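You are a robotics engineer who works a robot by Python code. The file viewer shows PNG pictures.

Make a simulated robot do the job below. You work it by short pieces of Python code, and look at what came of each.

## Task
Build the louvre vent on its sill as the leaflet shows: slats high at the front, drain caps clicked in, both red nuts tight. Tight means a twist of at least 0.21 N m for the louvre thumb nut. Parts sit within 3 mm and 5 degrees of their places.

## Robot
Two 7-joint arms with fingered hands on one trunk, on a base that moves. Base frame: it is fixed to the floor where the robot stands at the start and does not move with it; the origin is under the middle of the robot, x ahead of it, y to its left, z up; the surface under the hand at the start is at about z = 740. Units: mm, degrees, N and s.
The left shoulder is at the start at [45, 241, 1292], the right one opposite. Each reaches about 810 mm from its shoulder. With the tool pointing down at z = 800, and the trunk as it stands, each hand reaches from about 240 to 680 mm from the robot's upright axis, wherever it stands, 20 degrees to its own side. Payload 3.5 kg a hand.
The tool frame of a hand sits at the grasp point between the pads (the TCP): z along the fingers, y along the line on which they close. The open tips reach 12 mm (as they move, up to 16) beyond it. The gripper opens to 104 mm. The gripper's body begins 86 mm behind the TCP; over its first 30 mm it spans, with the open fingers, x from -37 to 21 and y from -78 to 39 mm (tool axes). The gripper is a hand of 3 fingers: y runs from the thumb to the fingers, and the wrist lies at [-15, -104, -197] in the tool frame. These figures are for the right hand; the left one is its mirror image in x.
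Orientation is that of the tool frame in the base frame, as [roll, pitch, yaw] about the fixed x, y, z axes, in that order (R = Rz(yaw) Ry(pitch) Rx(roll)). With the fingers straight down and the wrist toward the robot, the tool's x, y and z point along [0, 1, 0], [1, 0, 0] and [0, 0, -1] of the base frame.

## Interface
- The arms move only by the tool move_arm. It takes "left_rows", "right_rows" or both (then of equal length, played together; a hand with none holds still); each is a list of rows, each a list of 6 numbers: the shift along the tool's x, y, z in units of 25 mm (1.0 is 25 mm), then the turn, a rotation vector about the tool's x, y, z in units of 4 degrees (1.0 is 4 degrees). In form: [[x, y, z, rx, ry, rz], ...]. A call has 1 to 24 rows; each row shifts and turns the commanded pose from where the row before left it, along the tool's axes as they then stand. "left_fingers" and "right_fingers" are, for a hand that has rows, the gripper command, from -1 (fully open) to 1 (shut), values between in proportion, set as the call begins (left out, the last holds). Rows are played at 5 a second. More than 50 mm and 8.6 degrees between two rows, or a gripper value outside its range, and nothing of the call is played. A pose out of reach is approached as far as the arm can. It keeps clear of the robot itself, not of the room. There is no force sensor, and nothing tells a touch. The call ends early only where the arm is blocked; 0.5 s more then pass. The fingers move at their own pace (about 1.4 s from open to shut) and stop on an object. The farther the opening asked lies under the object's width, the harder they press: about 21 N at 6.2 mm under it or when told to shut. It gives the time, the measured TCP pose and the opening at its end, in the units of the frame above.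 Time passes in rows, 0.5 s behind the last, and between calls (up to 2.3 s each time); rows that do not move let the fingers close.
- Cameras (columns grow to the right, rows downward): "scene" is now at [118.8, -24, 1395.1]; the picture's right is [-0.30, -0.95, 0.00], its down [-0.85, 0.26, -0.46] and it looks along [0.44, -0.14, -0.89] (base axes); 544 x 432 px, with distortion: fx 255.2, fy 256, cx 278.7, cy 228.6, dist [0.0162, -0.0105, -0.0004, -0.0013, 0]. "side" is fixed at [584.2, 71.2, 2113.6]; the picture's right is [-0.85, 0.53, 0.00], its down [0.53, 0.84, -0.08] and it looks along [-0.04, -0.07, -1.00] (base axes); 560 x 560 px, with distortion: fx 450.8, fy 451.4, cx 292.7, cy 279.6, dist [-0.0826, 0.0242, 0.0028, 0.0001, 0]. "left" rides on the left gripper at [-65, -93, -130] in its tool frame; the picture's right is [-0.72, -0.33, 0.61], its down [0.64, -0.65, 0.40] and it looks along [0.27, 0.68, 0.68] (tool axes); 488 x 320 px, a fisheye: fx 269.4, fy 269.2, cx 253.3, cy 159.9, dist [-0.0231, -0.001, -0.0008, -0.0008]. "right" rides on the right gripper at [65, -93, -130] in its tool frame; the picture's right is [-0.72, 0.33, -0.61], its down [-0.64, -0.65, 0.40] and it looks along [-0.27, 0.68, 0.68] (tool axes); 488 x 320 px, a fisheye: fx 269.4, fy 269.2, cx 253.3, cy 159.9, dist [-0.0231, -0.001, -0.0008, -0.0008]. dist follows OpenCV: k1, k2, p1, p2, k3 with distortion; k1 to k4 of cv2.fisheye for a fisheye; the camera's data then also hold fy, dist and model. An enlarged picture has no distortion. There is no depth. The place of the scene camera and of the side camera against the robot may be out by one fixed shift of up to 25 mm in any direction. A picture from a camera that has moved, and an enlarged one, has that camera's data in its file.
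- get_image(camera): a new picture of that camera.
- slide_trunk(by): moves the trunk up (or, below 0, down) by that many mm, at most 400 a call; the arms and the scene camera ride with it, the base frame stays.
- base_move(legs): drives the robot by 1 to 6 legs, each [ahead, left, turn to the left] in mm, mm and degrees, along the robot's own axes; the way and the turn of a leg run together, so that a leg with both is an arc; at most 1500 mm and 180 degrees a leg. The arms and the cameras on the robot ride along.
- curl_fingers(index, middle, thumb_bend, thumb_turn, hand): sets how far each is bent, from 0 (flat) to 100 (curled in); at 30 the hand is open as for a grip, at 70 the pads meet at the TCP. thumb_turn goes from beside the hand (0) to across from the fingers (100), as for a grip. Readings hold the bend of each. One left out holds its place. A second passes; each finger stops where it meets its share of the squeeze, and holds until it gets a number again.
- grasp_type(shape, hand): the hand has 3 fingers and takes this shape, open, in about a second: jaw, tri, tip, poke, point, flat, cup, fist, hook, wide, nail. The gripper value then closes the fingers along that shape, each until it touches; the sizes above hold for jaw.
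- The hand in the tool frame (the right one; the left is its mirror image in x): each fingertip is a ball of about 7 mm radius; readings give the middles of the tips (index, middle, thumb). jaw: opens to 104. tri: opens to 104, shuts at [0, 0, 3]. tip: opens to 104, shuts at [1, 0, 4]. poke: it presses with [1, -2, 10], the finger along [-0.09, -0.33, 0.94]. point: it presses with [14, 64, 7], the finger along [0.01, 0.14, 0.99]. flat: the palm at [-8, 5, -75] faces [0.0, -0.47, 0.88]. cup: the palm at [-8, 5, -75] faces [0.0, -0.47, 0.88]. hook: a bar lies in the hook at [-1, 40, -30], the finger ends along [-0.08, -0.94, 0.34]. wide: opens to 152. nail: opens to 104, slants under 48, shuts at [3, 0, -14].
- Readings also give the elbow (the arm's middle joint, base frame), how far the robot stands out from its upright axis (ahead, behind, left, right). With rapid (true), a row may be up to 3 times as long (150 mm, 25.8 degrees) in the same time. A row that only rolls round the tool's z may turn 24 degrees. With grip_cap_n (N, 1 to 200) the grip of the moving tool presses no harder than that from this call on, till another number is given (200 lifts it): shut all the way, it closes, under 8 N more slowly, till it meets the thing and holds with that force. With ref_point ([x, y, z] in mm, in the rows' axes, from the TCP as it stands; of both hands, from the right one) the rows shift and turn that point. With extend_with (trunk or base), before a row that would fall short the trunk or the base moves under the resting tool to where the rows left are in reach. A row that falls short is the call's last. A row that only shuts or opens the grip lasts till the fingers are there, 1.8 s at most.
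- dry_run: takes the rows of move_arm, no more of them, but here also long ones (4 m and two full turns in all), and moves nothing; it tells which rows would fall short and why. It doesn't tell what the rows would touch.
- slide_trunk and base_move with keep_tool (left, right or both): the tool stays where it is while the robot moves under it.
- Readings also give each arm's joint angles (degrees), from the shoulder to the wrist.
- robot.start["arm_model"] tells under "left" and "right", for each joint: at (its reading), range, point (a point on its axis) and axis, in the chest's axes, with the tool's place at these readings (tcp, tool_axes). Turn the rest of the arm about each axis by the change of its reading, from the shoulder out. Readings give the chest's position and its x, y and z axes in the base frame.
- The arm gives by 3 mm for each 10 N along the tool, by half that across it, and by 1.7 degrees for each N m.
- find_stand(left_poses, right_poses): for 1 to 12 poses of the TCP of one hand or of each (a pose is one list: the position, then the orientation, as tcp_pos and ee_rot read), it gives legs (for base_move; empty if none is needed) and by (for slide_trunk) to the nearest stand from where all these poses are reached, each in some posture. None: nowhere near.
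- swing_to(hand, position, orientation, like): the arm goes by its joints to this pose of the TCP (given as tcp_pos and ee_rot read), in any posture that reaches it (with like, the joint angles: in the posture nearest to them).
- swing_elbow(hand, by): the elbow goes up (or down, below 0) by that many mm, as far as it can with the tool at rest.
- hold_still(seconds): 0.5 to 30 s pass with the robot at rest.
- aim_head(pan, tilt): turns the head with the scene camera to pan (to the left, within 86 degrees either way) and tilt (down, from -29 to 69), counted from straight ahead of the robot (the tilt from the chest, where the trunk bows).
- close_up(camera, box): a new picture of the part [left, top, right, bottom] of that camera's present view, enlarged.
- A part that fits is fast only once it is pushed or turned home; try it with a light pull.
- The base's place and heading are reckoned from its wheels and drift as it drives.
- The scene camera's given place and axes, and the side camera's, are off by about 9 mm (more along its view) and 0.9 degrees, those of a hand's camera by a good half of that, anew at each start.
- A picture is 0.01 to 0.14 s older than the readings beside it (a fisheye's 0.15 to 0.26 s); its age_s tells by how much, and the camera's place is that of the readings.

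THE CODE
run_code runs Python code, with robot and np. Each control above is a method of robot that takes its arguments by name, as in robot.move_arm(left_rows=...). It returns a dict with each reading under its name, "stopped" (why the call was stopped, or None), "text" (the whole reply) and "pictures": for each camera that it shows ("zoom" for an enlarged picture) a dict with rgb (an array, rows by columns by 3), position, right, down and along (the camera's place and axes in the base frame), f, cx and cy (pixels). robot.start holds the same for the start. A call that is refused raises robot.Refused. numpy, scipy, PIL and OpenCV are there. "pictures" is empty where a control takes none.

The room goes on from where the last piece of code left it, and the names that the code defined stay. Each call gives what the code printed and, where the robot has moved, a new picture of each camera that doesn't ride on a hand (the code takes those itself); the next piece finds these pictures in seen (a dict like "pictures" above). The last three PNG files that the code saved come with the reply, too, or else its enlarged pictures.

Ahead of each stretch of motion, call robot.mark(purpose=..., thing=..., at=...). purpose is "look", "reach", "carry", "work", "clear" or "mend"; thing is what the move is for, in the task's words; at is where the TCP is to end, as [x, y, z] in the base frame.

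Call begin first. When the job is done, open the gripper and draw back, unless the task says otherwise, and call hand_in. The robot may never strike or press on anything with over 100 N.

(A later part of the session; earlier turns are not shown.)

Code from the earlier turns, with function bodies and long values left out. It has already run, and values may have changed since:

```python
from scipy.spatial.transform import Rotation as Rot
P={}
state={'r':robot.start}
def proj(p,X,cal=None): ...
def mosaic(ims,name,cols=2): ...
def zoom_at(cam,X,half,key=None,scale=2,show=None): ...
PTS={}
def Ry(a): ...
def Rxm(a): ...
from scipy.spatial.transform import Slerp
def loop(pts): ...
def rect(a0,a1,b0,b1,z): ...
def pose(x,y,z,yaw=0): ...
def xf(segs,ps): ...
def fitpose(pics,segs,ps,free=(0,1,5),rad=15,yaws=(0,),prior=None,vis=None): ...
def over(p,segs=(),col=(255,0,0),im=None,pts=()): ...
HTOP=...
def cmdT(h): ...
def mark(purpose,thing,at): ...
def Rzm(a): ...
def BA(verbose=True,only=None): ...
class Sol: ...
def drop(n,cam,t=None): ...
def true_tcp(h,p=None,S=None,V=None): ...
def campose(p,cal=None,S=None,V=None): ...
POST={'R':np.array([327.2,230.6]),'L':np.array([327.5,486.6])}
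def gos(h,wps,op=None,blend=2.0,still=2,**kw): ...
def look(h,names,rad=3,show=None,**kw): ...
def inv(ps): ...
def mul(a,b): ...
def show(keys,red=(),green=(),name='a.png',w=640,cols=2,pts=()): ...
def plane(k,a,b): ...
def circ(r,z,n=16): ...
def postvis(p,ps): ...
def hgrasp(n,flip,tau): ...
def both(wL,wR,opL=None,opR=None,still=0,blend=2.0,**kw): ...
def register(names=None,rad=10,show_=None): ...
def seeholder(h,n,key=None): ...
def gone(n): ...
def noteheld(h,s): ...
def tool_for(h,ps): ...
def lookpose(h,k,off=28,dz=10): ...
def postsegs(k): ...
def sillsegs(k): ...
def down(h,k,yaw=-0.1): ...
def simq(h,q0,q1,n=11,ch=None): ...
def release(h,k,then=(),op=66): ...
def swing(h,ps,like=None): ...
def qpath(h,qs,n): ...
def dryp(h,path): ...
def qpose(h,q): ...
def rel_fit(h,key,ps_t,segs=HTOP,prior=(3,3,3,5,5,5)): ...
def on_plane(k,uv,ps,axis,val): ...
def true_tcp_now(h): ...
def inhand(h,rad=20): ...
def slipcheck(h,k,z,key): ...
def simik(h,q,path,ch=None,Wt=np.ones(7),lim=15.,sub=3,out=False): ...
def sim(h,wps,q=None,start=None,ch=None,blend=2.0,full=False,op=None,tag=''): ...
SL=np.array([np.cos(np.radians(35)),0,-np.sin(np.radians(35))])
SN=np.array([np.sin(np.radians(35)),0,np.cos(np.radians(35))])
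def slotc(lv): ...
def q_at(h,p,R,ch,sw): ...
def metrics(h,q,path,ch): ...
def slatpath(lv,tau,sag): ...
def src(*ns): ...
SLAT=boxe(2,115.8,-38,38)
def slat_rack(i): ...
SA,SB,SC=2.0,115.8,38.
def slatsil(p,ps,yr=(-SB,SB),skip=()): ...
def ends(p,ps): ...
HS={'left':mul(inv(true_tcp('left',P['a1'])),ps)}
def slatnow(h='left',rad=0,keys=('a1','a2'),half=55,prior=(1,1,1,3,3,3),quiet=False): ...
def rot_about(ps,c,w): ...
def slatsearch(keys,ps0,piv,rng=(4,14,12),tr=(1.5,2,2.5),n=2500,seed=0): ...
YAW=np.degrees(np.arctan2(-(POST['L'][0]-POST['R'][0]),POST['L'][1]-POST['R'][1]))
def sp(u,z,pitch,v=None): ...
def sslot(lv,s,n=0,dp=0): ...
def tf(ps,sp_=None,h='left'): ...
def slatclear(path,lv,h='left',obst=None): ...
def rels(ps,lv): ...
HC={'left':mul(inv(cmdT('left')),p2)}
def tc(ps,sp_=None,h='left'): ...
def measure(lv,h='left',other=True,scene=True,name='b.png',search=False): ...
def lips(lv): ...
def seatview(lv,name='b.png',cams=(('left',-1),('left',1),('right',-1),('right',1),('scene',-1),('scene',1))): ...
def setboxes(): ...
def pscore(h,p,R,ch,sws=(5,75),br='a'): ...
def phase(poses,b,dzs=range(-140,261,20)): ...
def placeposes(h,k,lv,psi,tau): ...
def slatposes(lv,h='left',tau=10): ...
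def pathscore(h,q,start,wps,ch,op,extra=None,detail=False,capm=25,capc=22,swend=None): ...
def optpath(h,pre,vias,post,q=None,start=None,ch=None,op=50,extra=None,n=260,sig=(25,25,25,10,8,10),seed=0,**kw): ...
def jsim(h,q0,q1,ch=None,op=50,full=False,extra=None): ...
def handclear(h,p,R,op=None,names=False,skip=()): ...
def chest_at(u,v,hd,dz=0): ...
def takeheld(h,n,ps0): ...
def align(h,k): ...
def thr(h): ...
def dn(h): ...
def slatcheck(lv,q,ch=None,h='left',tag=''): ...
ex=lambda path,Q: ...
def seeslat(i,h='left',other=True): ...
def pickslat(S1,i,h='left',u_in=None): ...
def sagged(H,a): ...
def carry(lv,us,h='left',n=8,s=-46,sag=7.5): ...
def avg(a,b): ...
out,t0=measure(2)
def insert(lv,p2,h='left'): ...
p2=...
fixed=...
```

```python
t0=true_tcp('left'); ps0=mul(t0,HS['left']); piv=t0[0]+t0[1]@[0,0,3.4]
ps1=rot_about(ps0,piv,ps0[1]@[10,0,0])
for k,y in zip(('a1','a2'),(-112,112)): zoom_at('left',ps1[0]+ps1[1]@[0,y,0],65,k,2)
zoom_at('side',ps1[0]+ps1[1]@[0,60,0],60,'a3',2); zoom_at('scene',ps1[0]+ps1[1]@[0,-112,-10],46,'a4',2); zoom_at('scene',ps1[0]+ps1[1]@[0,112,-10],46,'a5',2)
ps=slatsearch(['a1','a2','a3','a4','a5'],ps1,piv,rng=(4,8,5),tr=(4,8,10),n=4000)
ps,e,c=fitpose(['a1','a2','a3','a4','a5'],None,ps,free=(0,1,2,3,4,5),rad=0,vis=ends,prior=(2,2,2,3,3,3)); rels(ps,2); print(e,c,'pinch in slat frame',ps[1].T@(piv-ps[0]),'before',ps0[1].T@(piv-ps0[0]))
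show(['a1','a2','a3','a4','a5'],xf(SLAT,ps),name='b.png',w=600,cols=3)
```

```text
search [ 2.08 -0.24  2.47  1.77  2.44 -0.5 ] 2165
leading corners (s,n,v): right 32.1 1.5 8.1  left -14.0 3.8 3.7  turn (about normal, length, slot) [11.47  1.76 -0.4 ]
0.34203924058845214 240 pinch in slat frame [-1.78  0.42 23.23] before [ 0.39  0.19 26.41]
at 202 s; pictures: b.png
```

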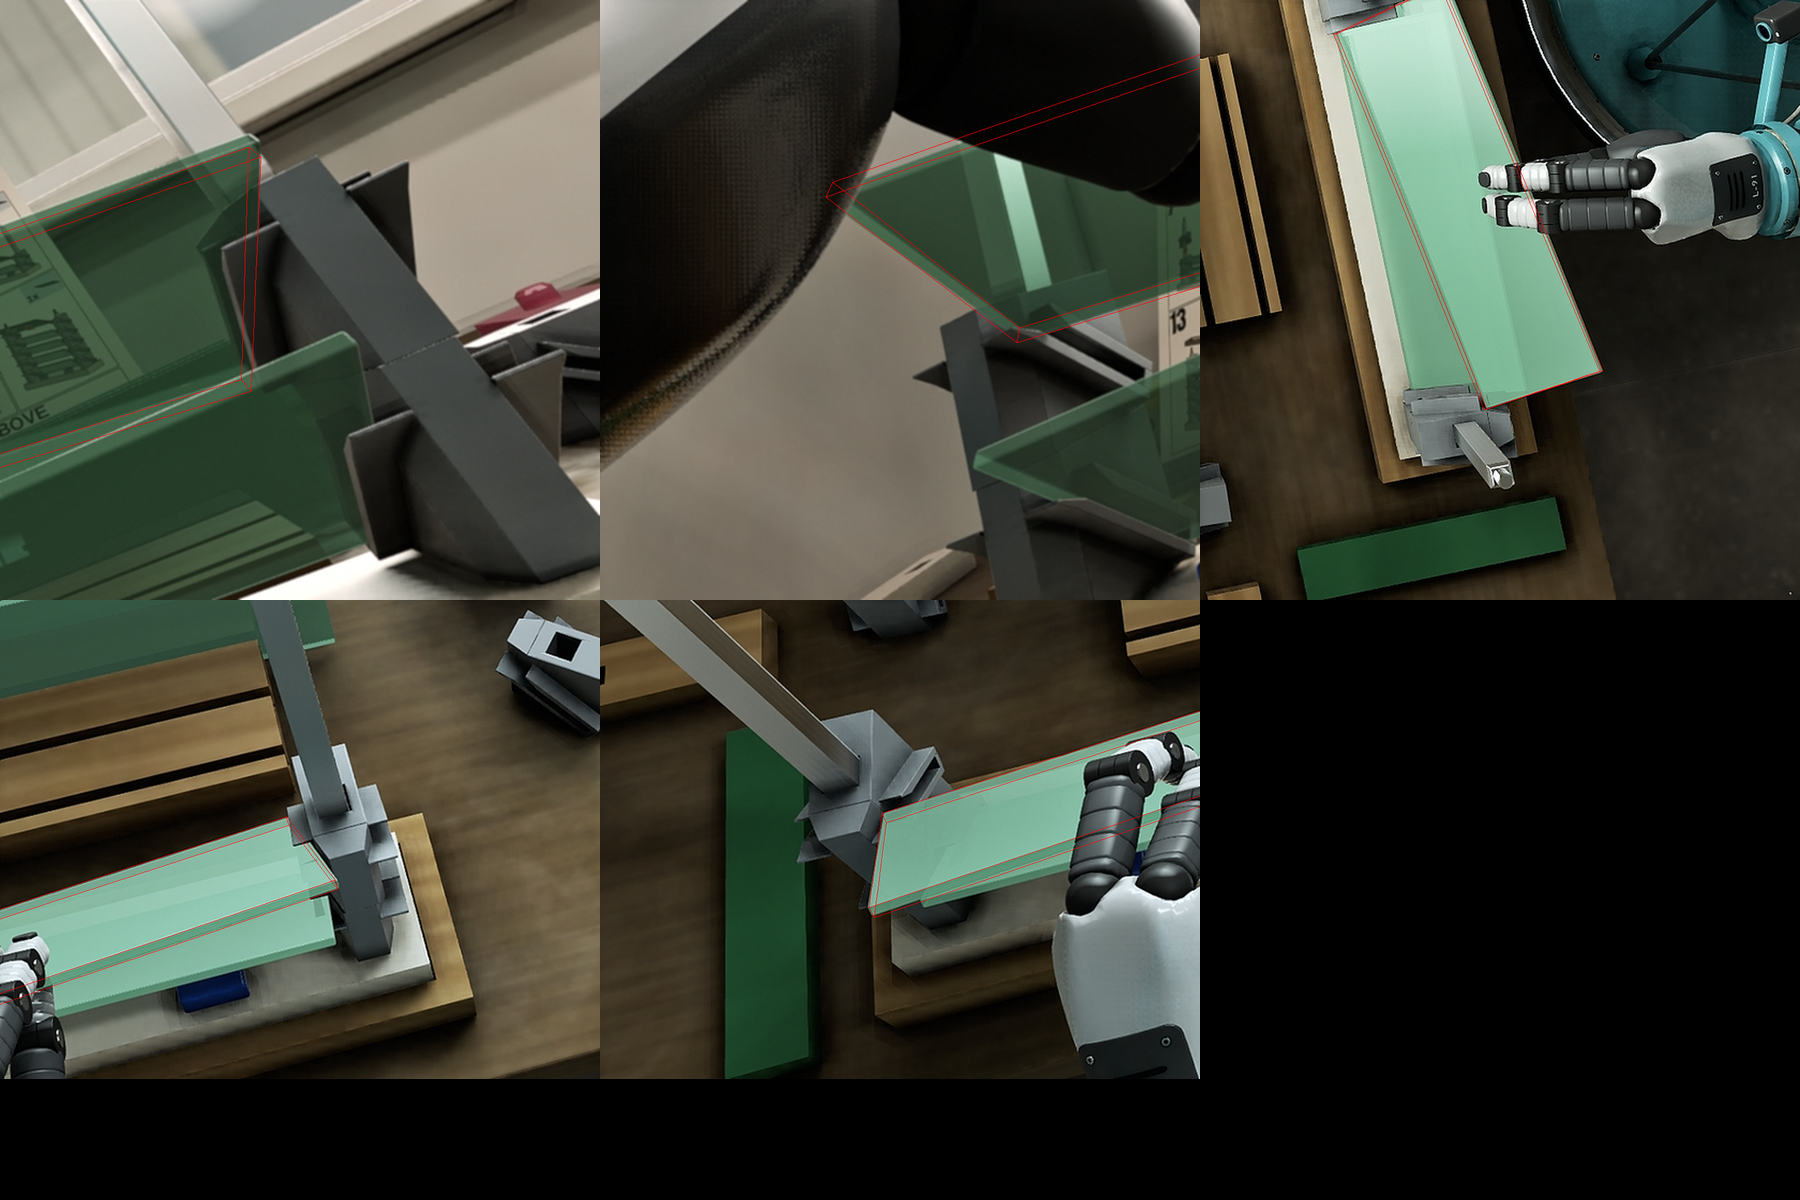

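```python
c,Rc=cmdT('left'); mark('mend','slat',c-SL*21)
gos('left',[(c-SL*10+[0,-2,0],Rc,4),(c-SL*21+[0,-4,0],Rc,3)],blend=1.0,still=2); print(state['r']['left_fingertips'])
HS['left']=mul(inv(t0),ps)
register(['bFR','H3','H2','H7','bNR','sgNR','sgNL']); look('right',['bFR','bNR','H3','H7','sgFR'])
def measure2(lv,rng=(4,6,4),tr=(3,5,6),name='b.png'):
    t0=true_tcp('left'); ps1=mul(t0,HS['left']); piv=t0[0]+t0[1]@[0,0,3.4]
    for k,y in zip(('a1','a2'),(-112,112)): zoom_at('left',ps1[0]+ps1[1]@[0,y,0],65,k,2)
    zoom_at('side',ps1[0],62,'a3',2); zoom_at('scene',ps1[0]+ps1[1]@[0,-112,-10],46,'a4',2); zoom_at('scene',ps1[0]+ps1[1]@[0,112,-10],46,'a5',2); zoom_at('right',ps1[0]+ps1[1]@[0,-112,-10],55,'a6',2)
    t0=true_tcp('left',P['a1']); K=['a1','a2','a3','a4','a5','a6']; ps=slatsearch(K,ps1,piv,rng=rng,tr=tr,n=3000); out=[]
    for ks in (K[:2],K[2:],K):
        p2,e,c=fitpose(ks,None,ps,free=(0,1,2,3,4,5),rad=0,vis=ends,prior=(2,2,2,3,3,3)); print(round(e,2),c,end=' '); rels(p2,lv); out.append(p2)
    print('pinch in slat frame',p2[1].T@(piv-p2[0])); show(K,xf(SLAT,p2),green=lips(lv),name=name,w=600,cols=3); return out,t0
out,t0=measure2(2)
zoom_at('scene',(326,358,880),110,'j5',2); show(['j5'],fixed,name='a.png',w=1088,cols=1)
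```

```text
left t=204.1 tcp [276.64 353.68 870.3 ] off cmd [-0.41 -2.81  2.68] [-0.01 -0.07 -0.53] open 0.0 q [-1, 19, -54, 77, -117, -64, 144] elbow [ -90.  561. 1013.] chest z 1308.9
[[-6.1, 6.0, 5.4], [12.5, 9.0, 4.0], [1.2, -5.2, 2.1]]
scene {'bFR': ([-0.6, -0.1], np.float64(28.7), 'ok'), 'H3': ([-0.3, 0.0], np.float64(27.5), 'ok'), 'H2': ([-0.4, -0.2], np.float64(29.5), 'ok')}
scene {'H7': ([0.6, -0.4], np.float64(15.8), 'ok'), 'bNR': ([0.4, 0.3], np.float64(22.7), 'ok'), 'sgNR': ([0.9, 0.2], np.float64(15.4), 'ok'), 'sgNL': ([1.4, 0.3], np.float64(17.7), 'ok')}
stand 3 [0.41 2.28 0.22]
('scene', 204.1) [ 0.    0.    0.04  0.   -0.02  0.  ]
rms 0.16 []
base [-127.34  242.28   -0.13]
right {'bFR': ([-0.9, -0.6], np.float64(15.4), 'ok'), 'bNR': ([-0.6, -0.3], np.float64(15.3), 'ok'), 'H3': ([-0.4, -0.8], np.float64(19.9), 'ok'), 'H7': ([-1.5, -3.6], np.float64(11.0), 'ok'), 'sgFR': ([-0.8, -4.0], np.float64(8.0), 'ok')}
search [-0.55 -1.62 -1.24 -0.98 -0.59  1.82] 2323
0.11 138 leading corners (s,n,v): right 24.2 3.0 6.4  left -17.0 1.3 2.8  turn (about normal, length, slot) [10.24  2.12  0.62]
0.29 221 leading corners (s,n,v): right 20.2 3.2 5.4  left -17.3 -1.7 2.4  turn (about normal, length, slot) [9.28 3.15 1.46]
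0.25 307 leading corners (s,n,v): right 24.5 3.3 6.1  left -17.5 0.9 2.4  turn (about normal, length, slot) [10.43  2.03  0.77]
pinch in slat frame [-1.46  1.72 25.8 ]
at 204 s; pictures: scene, side, b.png, a.png
```

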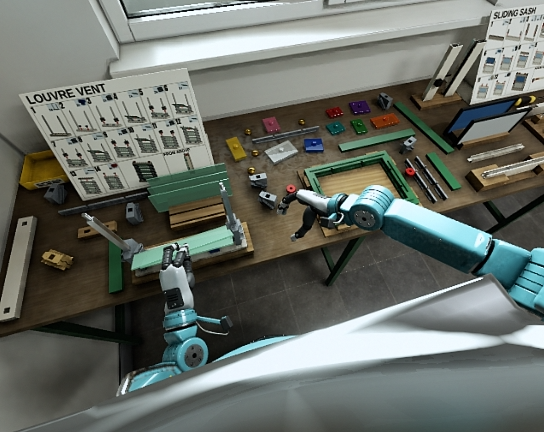

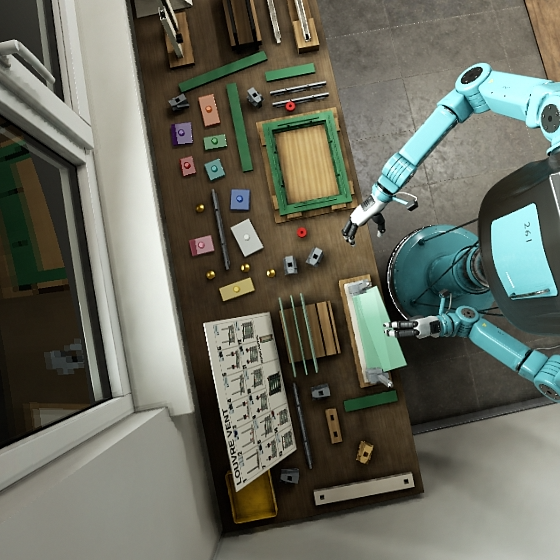

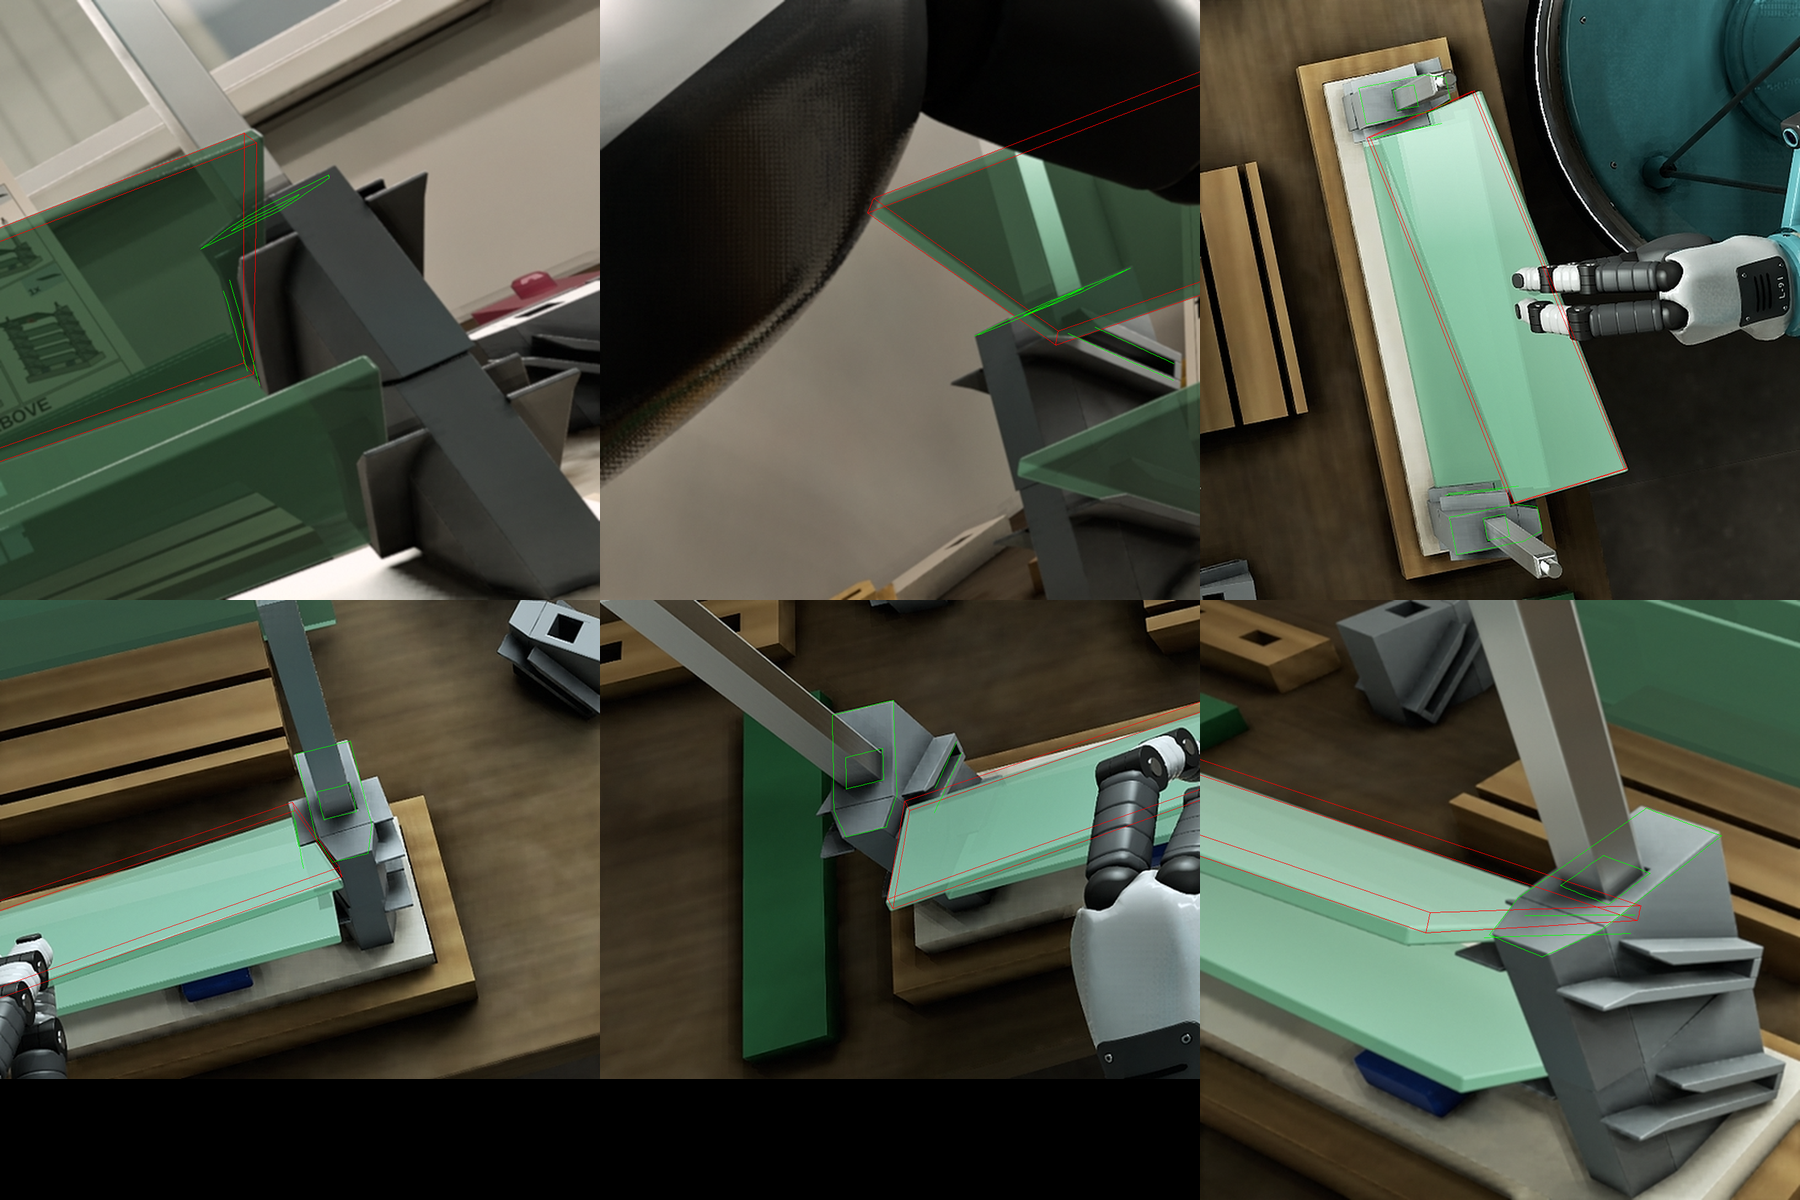

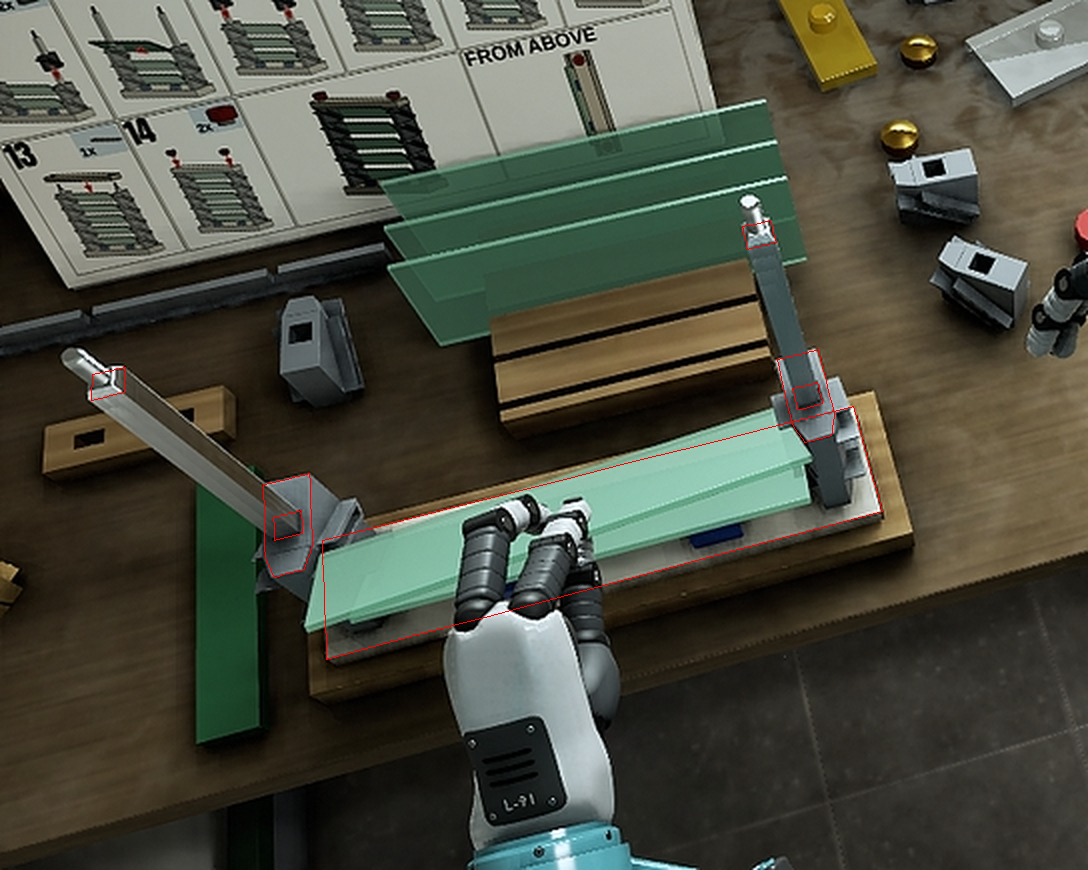

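```python
def sskew(lv,sR,sL,v=0,n=0,dp=0,roll=0):
    R=Rzm(YAW)@Ry(-55-dp)@Rxm(np.degrees(np.arcsin((sR-sL)/(2*SB))))@Rzm(roll); return slotc(lv)+SL*(sR+sL)/2+SN*n+[0,v,0]+R@[0,0,38],R
cur=sskew(2,20.7,-17.3,4.0,0.6,-1.0,0.3); rels(cur,2)
HC['left']=mul(inv(cmdT('left')),cur); HC['left']=mul(inv(cmdT('left')),(cur[0]+[0,1.5,0]-SN*0.7,cur[1]))   # the arm is still held off a little
W=[tc(sskew(2,16,-20,3.6),4),tc(sskew(2,7,-22,1.8),4),tc(sskew(2,-3,-23,0.3),4)]
print([w[0].round(1) for w in W],cmdT('left')[0]); sim('left',W,op=2)
mark('mend','slat',W[-1][0])
gos('left',W,blend=1.5,still=2); print(state['r']['left_fingertips'])
HS['left']=mul(inv(t0),cur)
register(['bFR','H3','H2','H7','bNR','sgNR','sgNL']); look('right',['bFR','bNR','H3','H7','sgFR'])
out,t0=measure2(2,rng=(5,4,3),tr=(2,3,3))
```

```text
leading corners (s,n,v): right 20.7 0.9 5.5  left -17.3 0.3 2.5  turn (about normal, length, slot) [9.45 0.97 0.22]
[array([273.5, 355.2, 869. ]), array([268.8, 355.3, 872.2]), array([264.2, 356.3, 875.5])] [277.1  356.56 867.62]
 left 6 rows; margin 23 (j7) min|q6| 65 err 0.0 {'louvre': 28} q [-1, 22, -56, 79, -118, -65, 149] elbow [ -92.  576. 1019.]
left t=205.8 tcp [264.25 355.93 875.6 ] off cmd [ 0.06 -0.37  0.12] [ 0.04  0.08 -0.18] open 0.0 q [-1, 22, -56, 80, -118, -64, 148] elbow [ -95.  576. 1018.] chest z 1308.9
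[[-6.1, 6.0, 5.4], [12.5, 9.0, 4.0], [1.2, -5.2, 2.1]]
scene {'bFR': ([-0.6, 0.0], np.float64(29.7), 'ok'), 'H3': ([-0.5, -0.0], np.float64(27.8), 'ok'), 'H2': ([-0.4, -0.2], np.float64(28.2), 'ok')}
scene {'H7': ([0.2, -0.2], np.float64(15.7), 'ok'), 'bNR': ([0.3, 0.2], np.float64(23.5), 'ok'), 'sgNR': ([0.3, 0.2], np.float64(16.1), 'ok'), 'sgNL': ([0.8, 0.1], np.float64(18.1), 'ok')}
stand 3 [0.48 2.1  0.23]
('scene', 205.8) [ 0.    0.    0.    0.   -0.02  0.  ]
rms 0.18 []
base [-127.21  242.13   -0.11]
right {'bFR': ([-0.6, -0.5], np.float64(14.8), 'ok'), 'bNR': ([-0.4, -0.2], np.float64(15.0), 'ok'), 'H3': ([-0.2, -0.8], np.float64(19.1), 'ok'), 'H7': ([-1.2, -3.4], np.float64(11.7), 'ok'), 'sgFR': ([-0.8, -3.8], np.float64(8.4), 'ok')}
search [ 2.04 -0.84 -1.12  0.38  2.05  1.13] 2340
0.11 162 leading corners (s,n,v): right -0.1 1.2 1.2  left -20.7 -1.9 0.3  turn (about normal, length, slot) [5.1  1.27 0.82]
0.22 237 leading corners (s,n,v): right -1.2 1.4 2.1  left -21.3 -2.9 1.2  turn (about normal, length, slot) [4.95 3.06 1.2 ]
0.22 326 leading corners (s,n,v): right 1.3 2.5 2.5  left -20.1 -1.3 1.6  turn (about normal, length, slot) [5.28 1.42 1.01]
pinch in slat frame [-2.    0.1  25.65]
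at 206 s; pictures: scene, side, b.png
```

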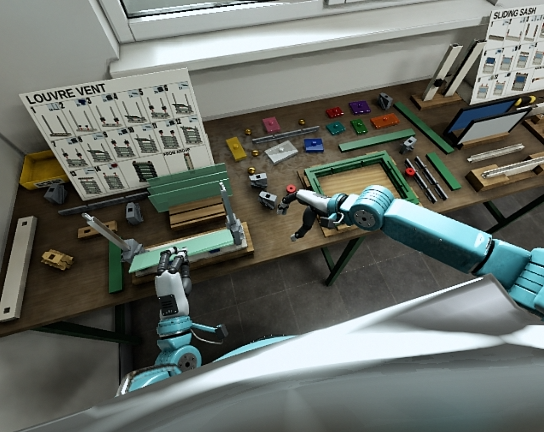

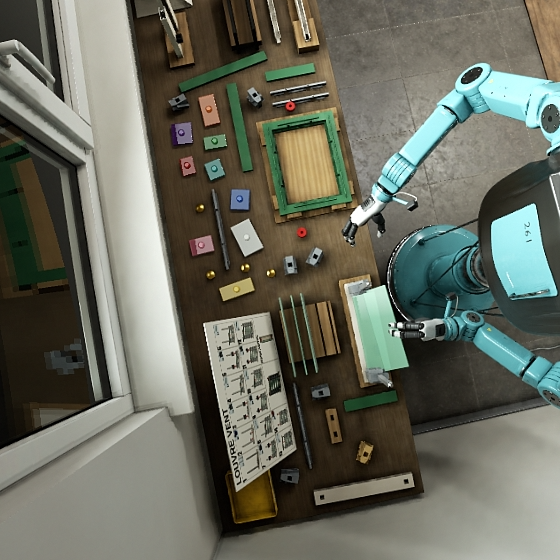

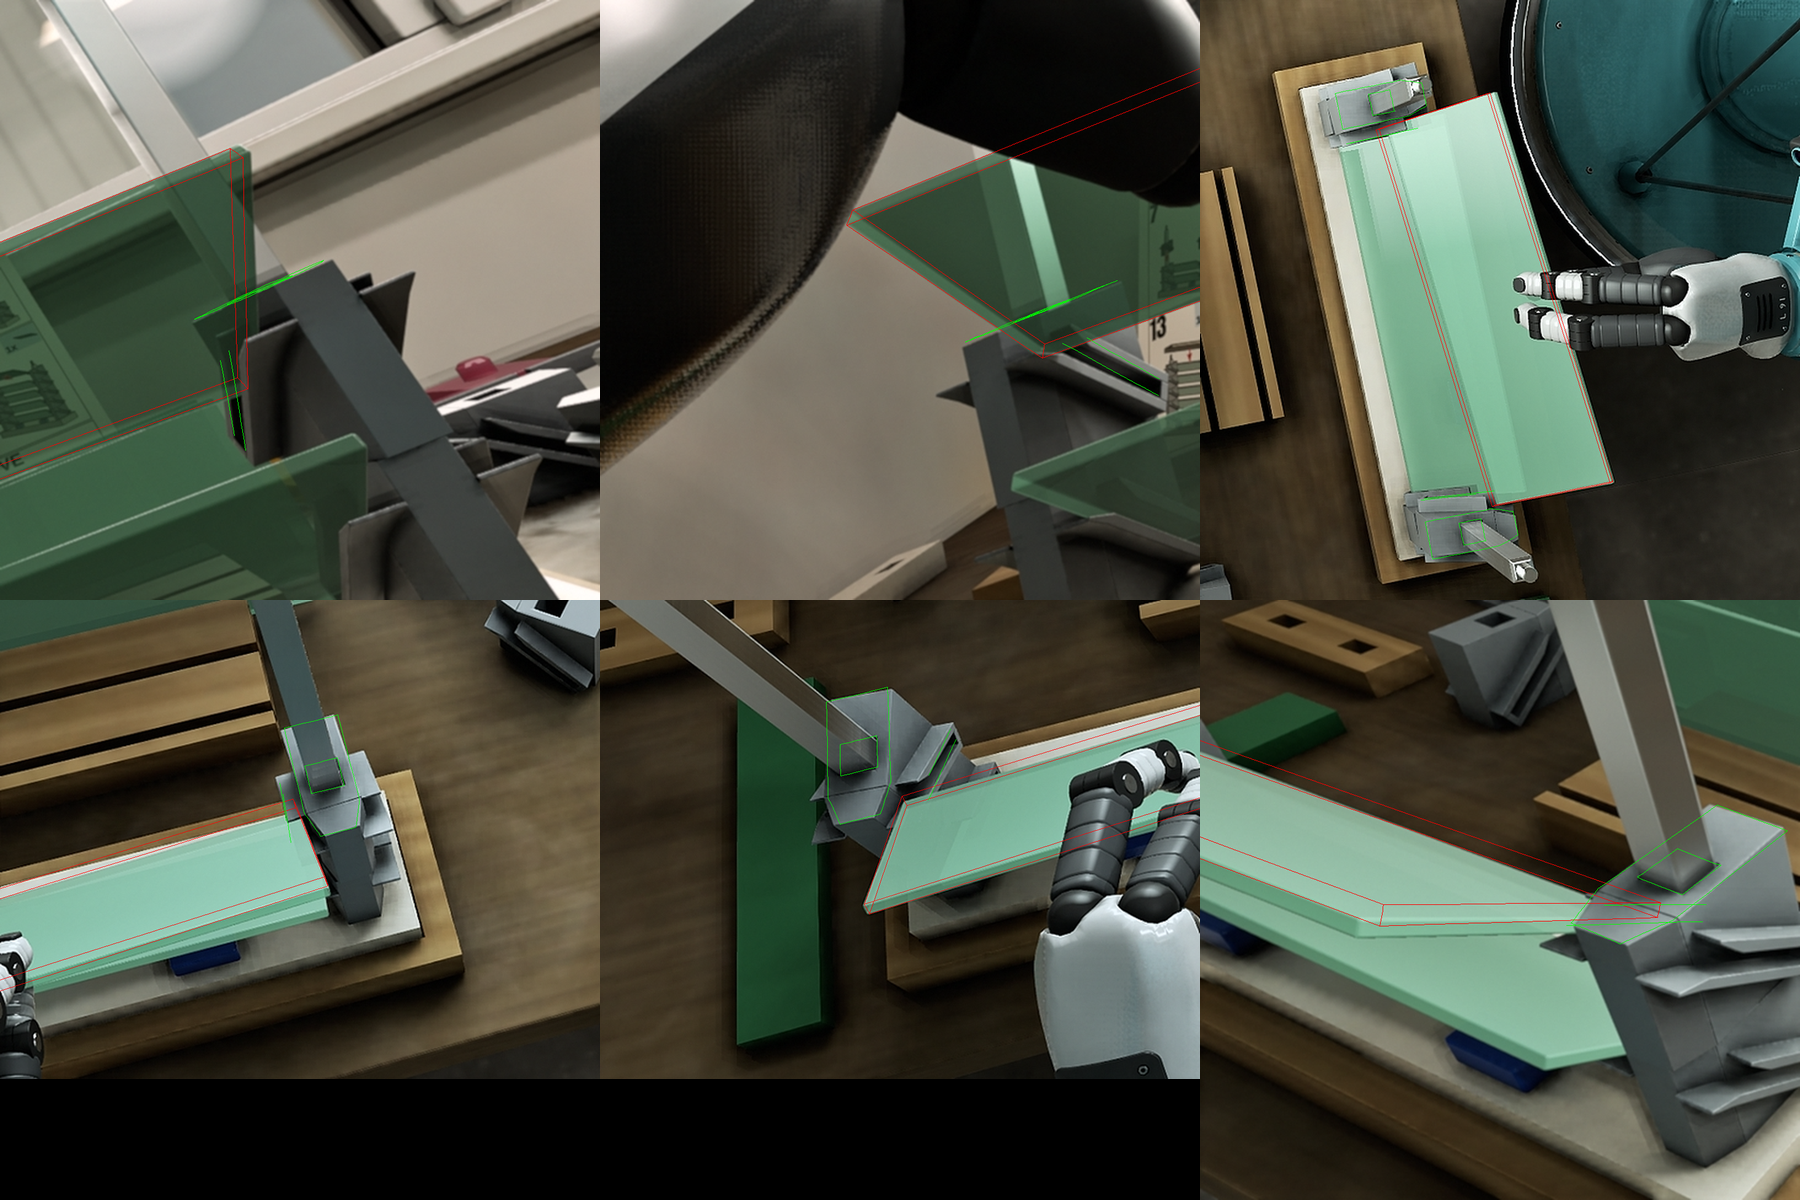

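```python
X=np.r_[POST['L'],slotc(2)[2]]+SL*-20+[0,-13,0]
p=zoom_at('left',X,41,'j1',1); q=zoom_at('scene',X,46,'j2',1); r_=zoom_at('side',X,47,'j3',1); X2=np.r_[POST['R'],slotc(2)[2]]+SL*-18+[0,13,0]; zoom_at('left',X2,41,'j4',1); zoom_at('scene',X2,46,'j5',1); zoom_at('side',X2,47,'j6',1)
def crop(k,X,mm=30,size=600,segs=(),green=()):
    p=P[k]; c,R=campose(p); r=mm*p['f']/np.linalg.norm(X-c); sc=p['scale']; p['scale']=size/(2*r); im=over(p,green,(0,255,0),over(p,segs)); x,y=proj(p,X); p['scale']=sc
    return im.crop((int(x-size/2),int(y-size/2),int(x+size/2),int(y+size/2)))
mosaic([crop(k,X) for k in('j1','j2','j3')]+[crop(k,X2) for k in('j4','j5','j6')],'a.png',3)
mosaic([crop(k,X,segs=xf(SLAT,out[0]),green=lips(2)) for k in('j1','j2','j3')]+[crop(k,X2,segs=xf(SLAT,out[0]),green=lips(2)) for k in('j4','j5','j6')],'b.png',3)
```

```text
at 206 s; pictures: a.png, b.png
```

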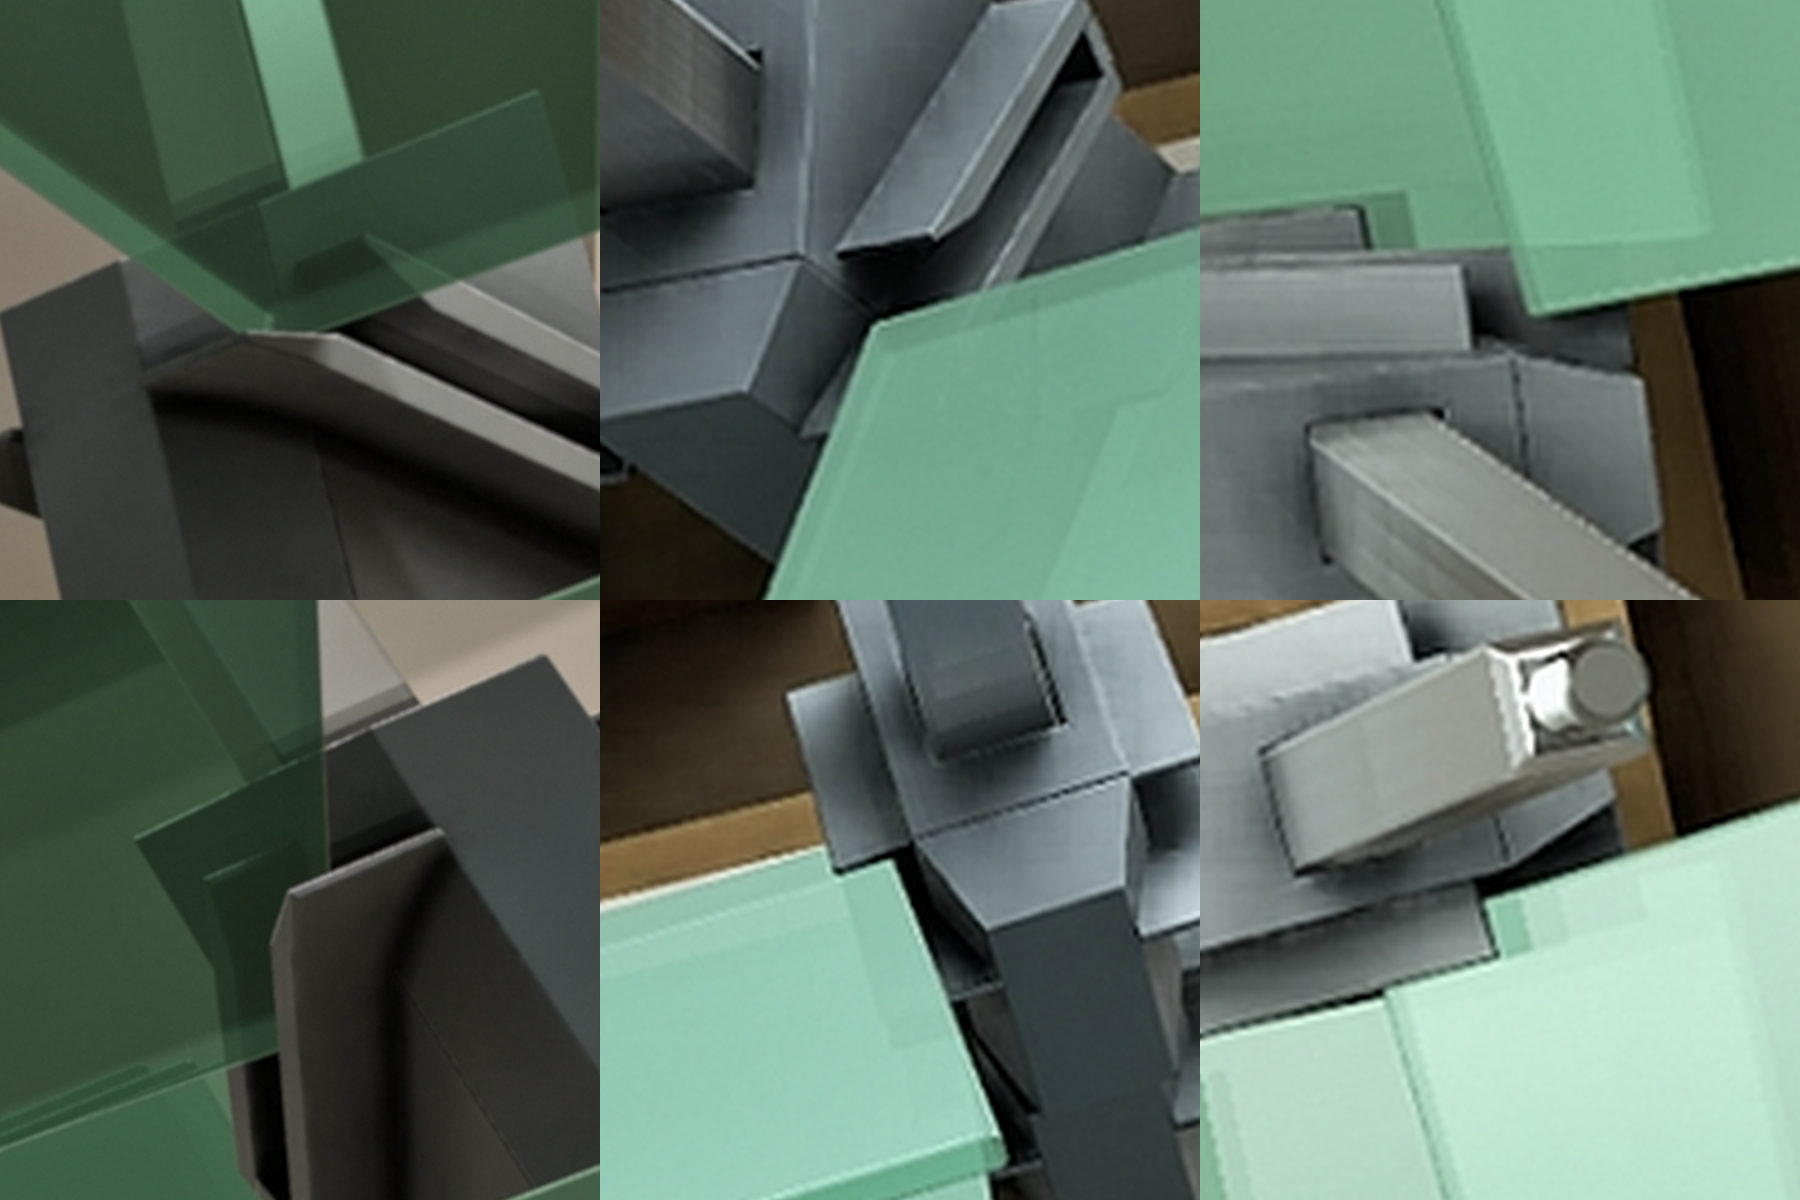

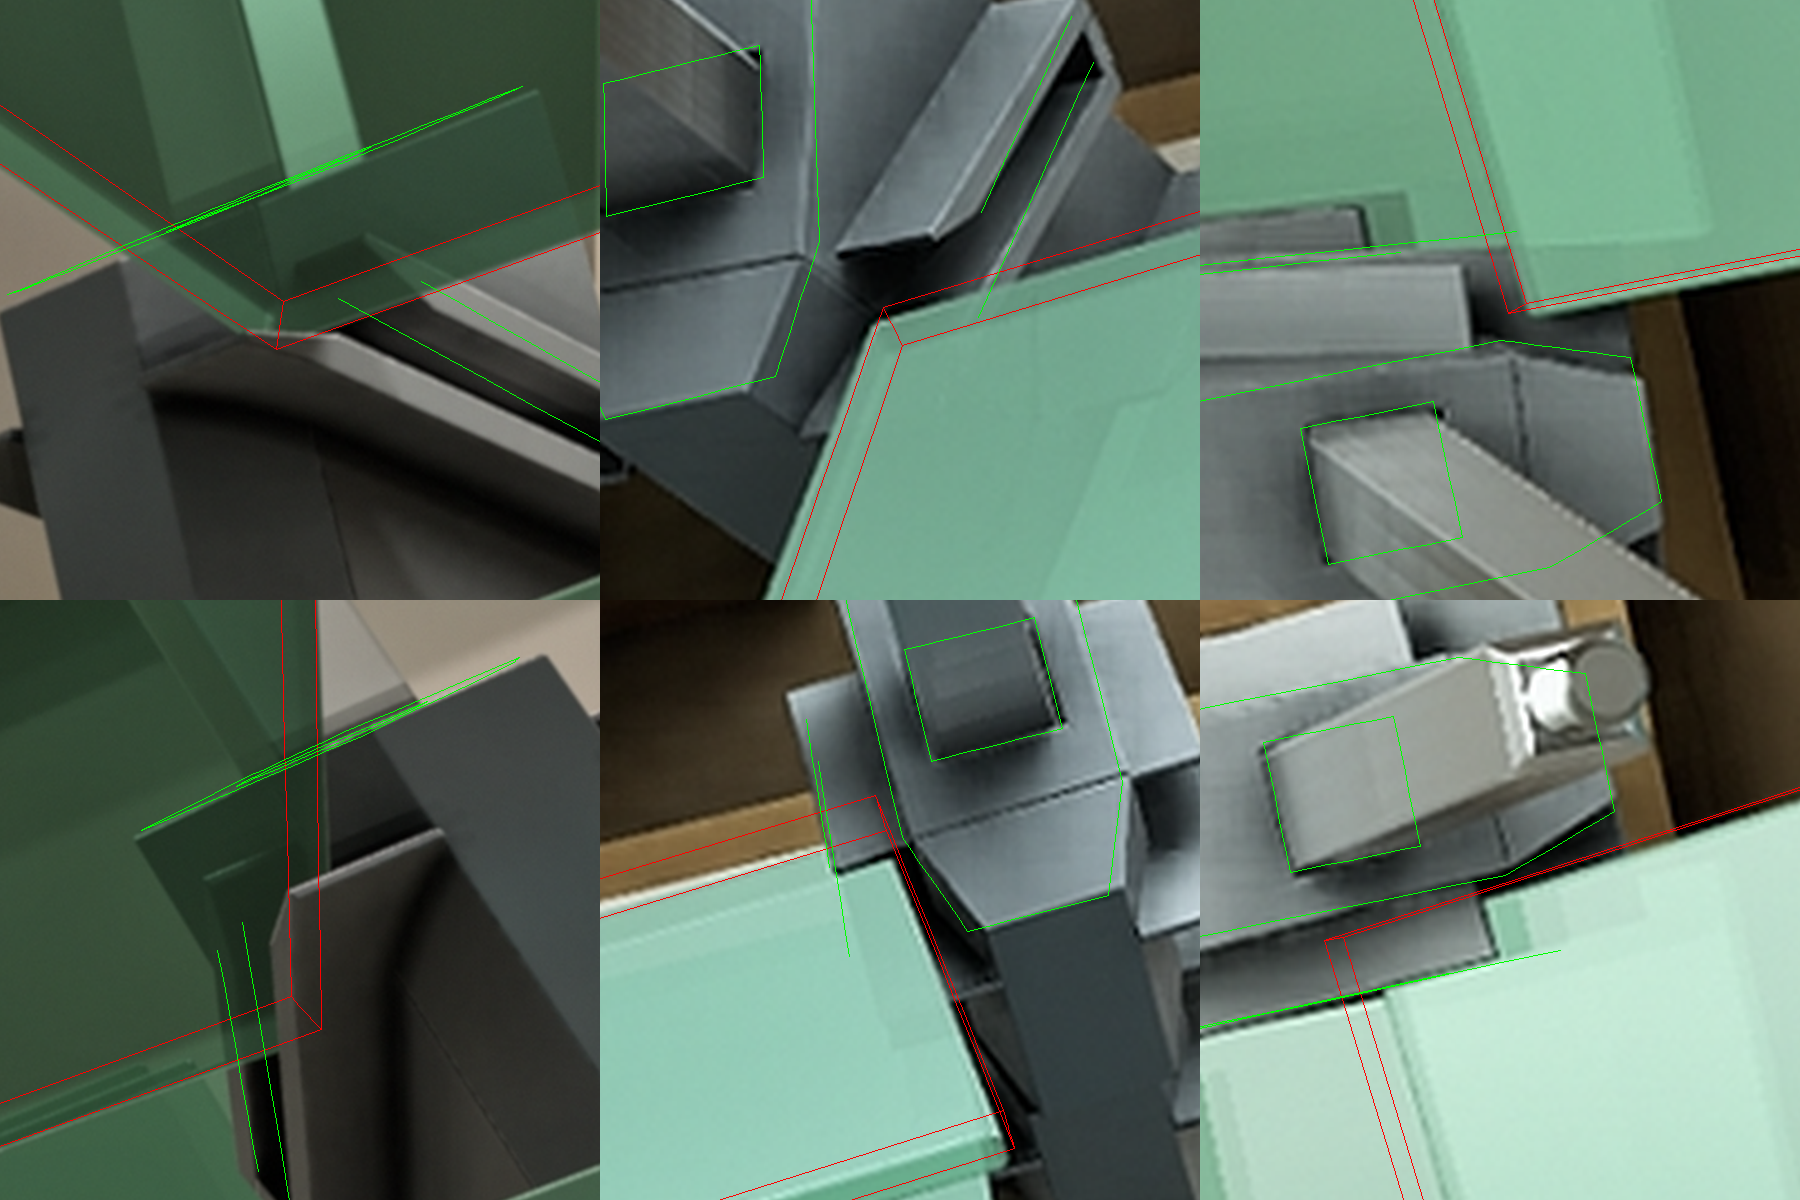

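```python
cur=sskew(2,-3,-22.5,1.2,-0.4,-1.5,0.6); rels(cur,2)
HC['left']=mul(inv(cmdT('left')),cur); HS['left']=mul(inv(t0),out[0])
W=[tc(sskew(2,-4,-20,0.6,0.3,0,-0.1),3),tc(sskew(2,-4,-10,0.2,0.2,0,-0.1),3),tc(sskew(2,-2,-2,0.1,0),3)]
mark('mend','slat',W[-1][0])
gos('left',W,blend=1.5,still=2); print(state['r']['left_fingertips'])
def check_inhand(lv,rng=(4,4,3),name='b.png'):
    t0=true_tcp('left'); ps1=mul(t0,HS['left'])
    for k,y in zip(('a1','a2'),(-112,112)): zoom_at('left',ps1[0]+ps1[1]@[0,y,0],65,k,2)
    t0=true_tcp('left',P['a1']); ps1=mul(t0,HS['left']); ps=slatsearch(['a1','a2'],ps1,t0[0]+t0[1]@[0,0,3.4],rng=rng,tr=(1,1.5,1.5),n=1200)
    ps,e,c=fitpose(['a1','a2'],None,ps,free=(0,1,2,3,4,5),rad=0,vis=ends,prior=(1,1,1,3,3,3)); d=mul(inv(ps1),ps); a=np.degrees(Rot.from_matrix(d[1]).as_rotvec()); print('in-hand change',d[0],a,round(e,2),c); rels(ps,lv)
    zoom_at('side',slotc(lv),58,'a3',2); zoom_at('scene',slotc(lv),80,'a4',2)
    show(['a1','a2','a3','a4'],xf(SLAT,ps),name=name,w=700,cols=2); return ps,a
ps,a=check_inhand(2)
```

```text
leading corners (s,n,v): right -3.0 0.6 1.6  left -22.5 -1.4 0.8  turn (about normal, length, slot) [4.84 1.47 0.54]
left t=208.2 tcp [271.51 360.99 868.8 ] off cmd [-0.84  0.5   0.46] [-0.05  0.04 -0.15] open 0.0 q [2, 24, -58, 75, -120, -66, 158] elbow [ -76.  581. 1020.] chest z 1308.9
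[[-6.1, 6.0, 5.4], [11.0, 8.5, 5.0], [1.2, -5.2, 2.1]]
search [-0.55 -0.11 -0.5  -0.5  -0.96  0.2 ] 765
in-hand change [ 0.15 -0.15  0.08] [-0.51 -0.34  0.08] 0.17 154
leading corners (s,n,v): right -0.9 1.2 -0.9  left 0.8 -0.8 -0.9  turn (about normal, length, slot) [-0.42 -0.48  0.5 ]
at 209 s; pictures: scene, side, b.png
```

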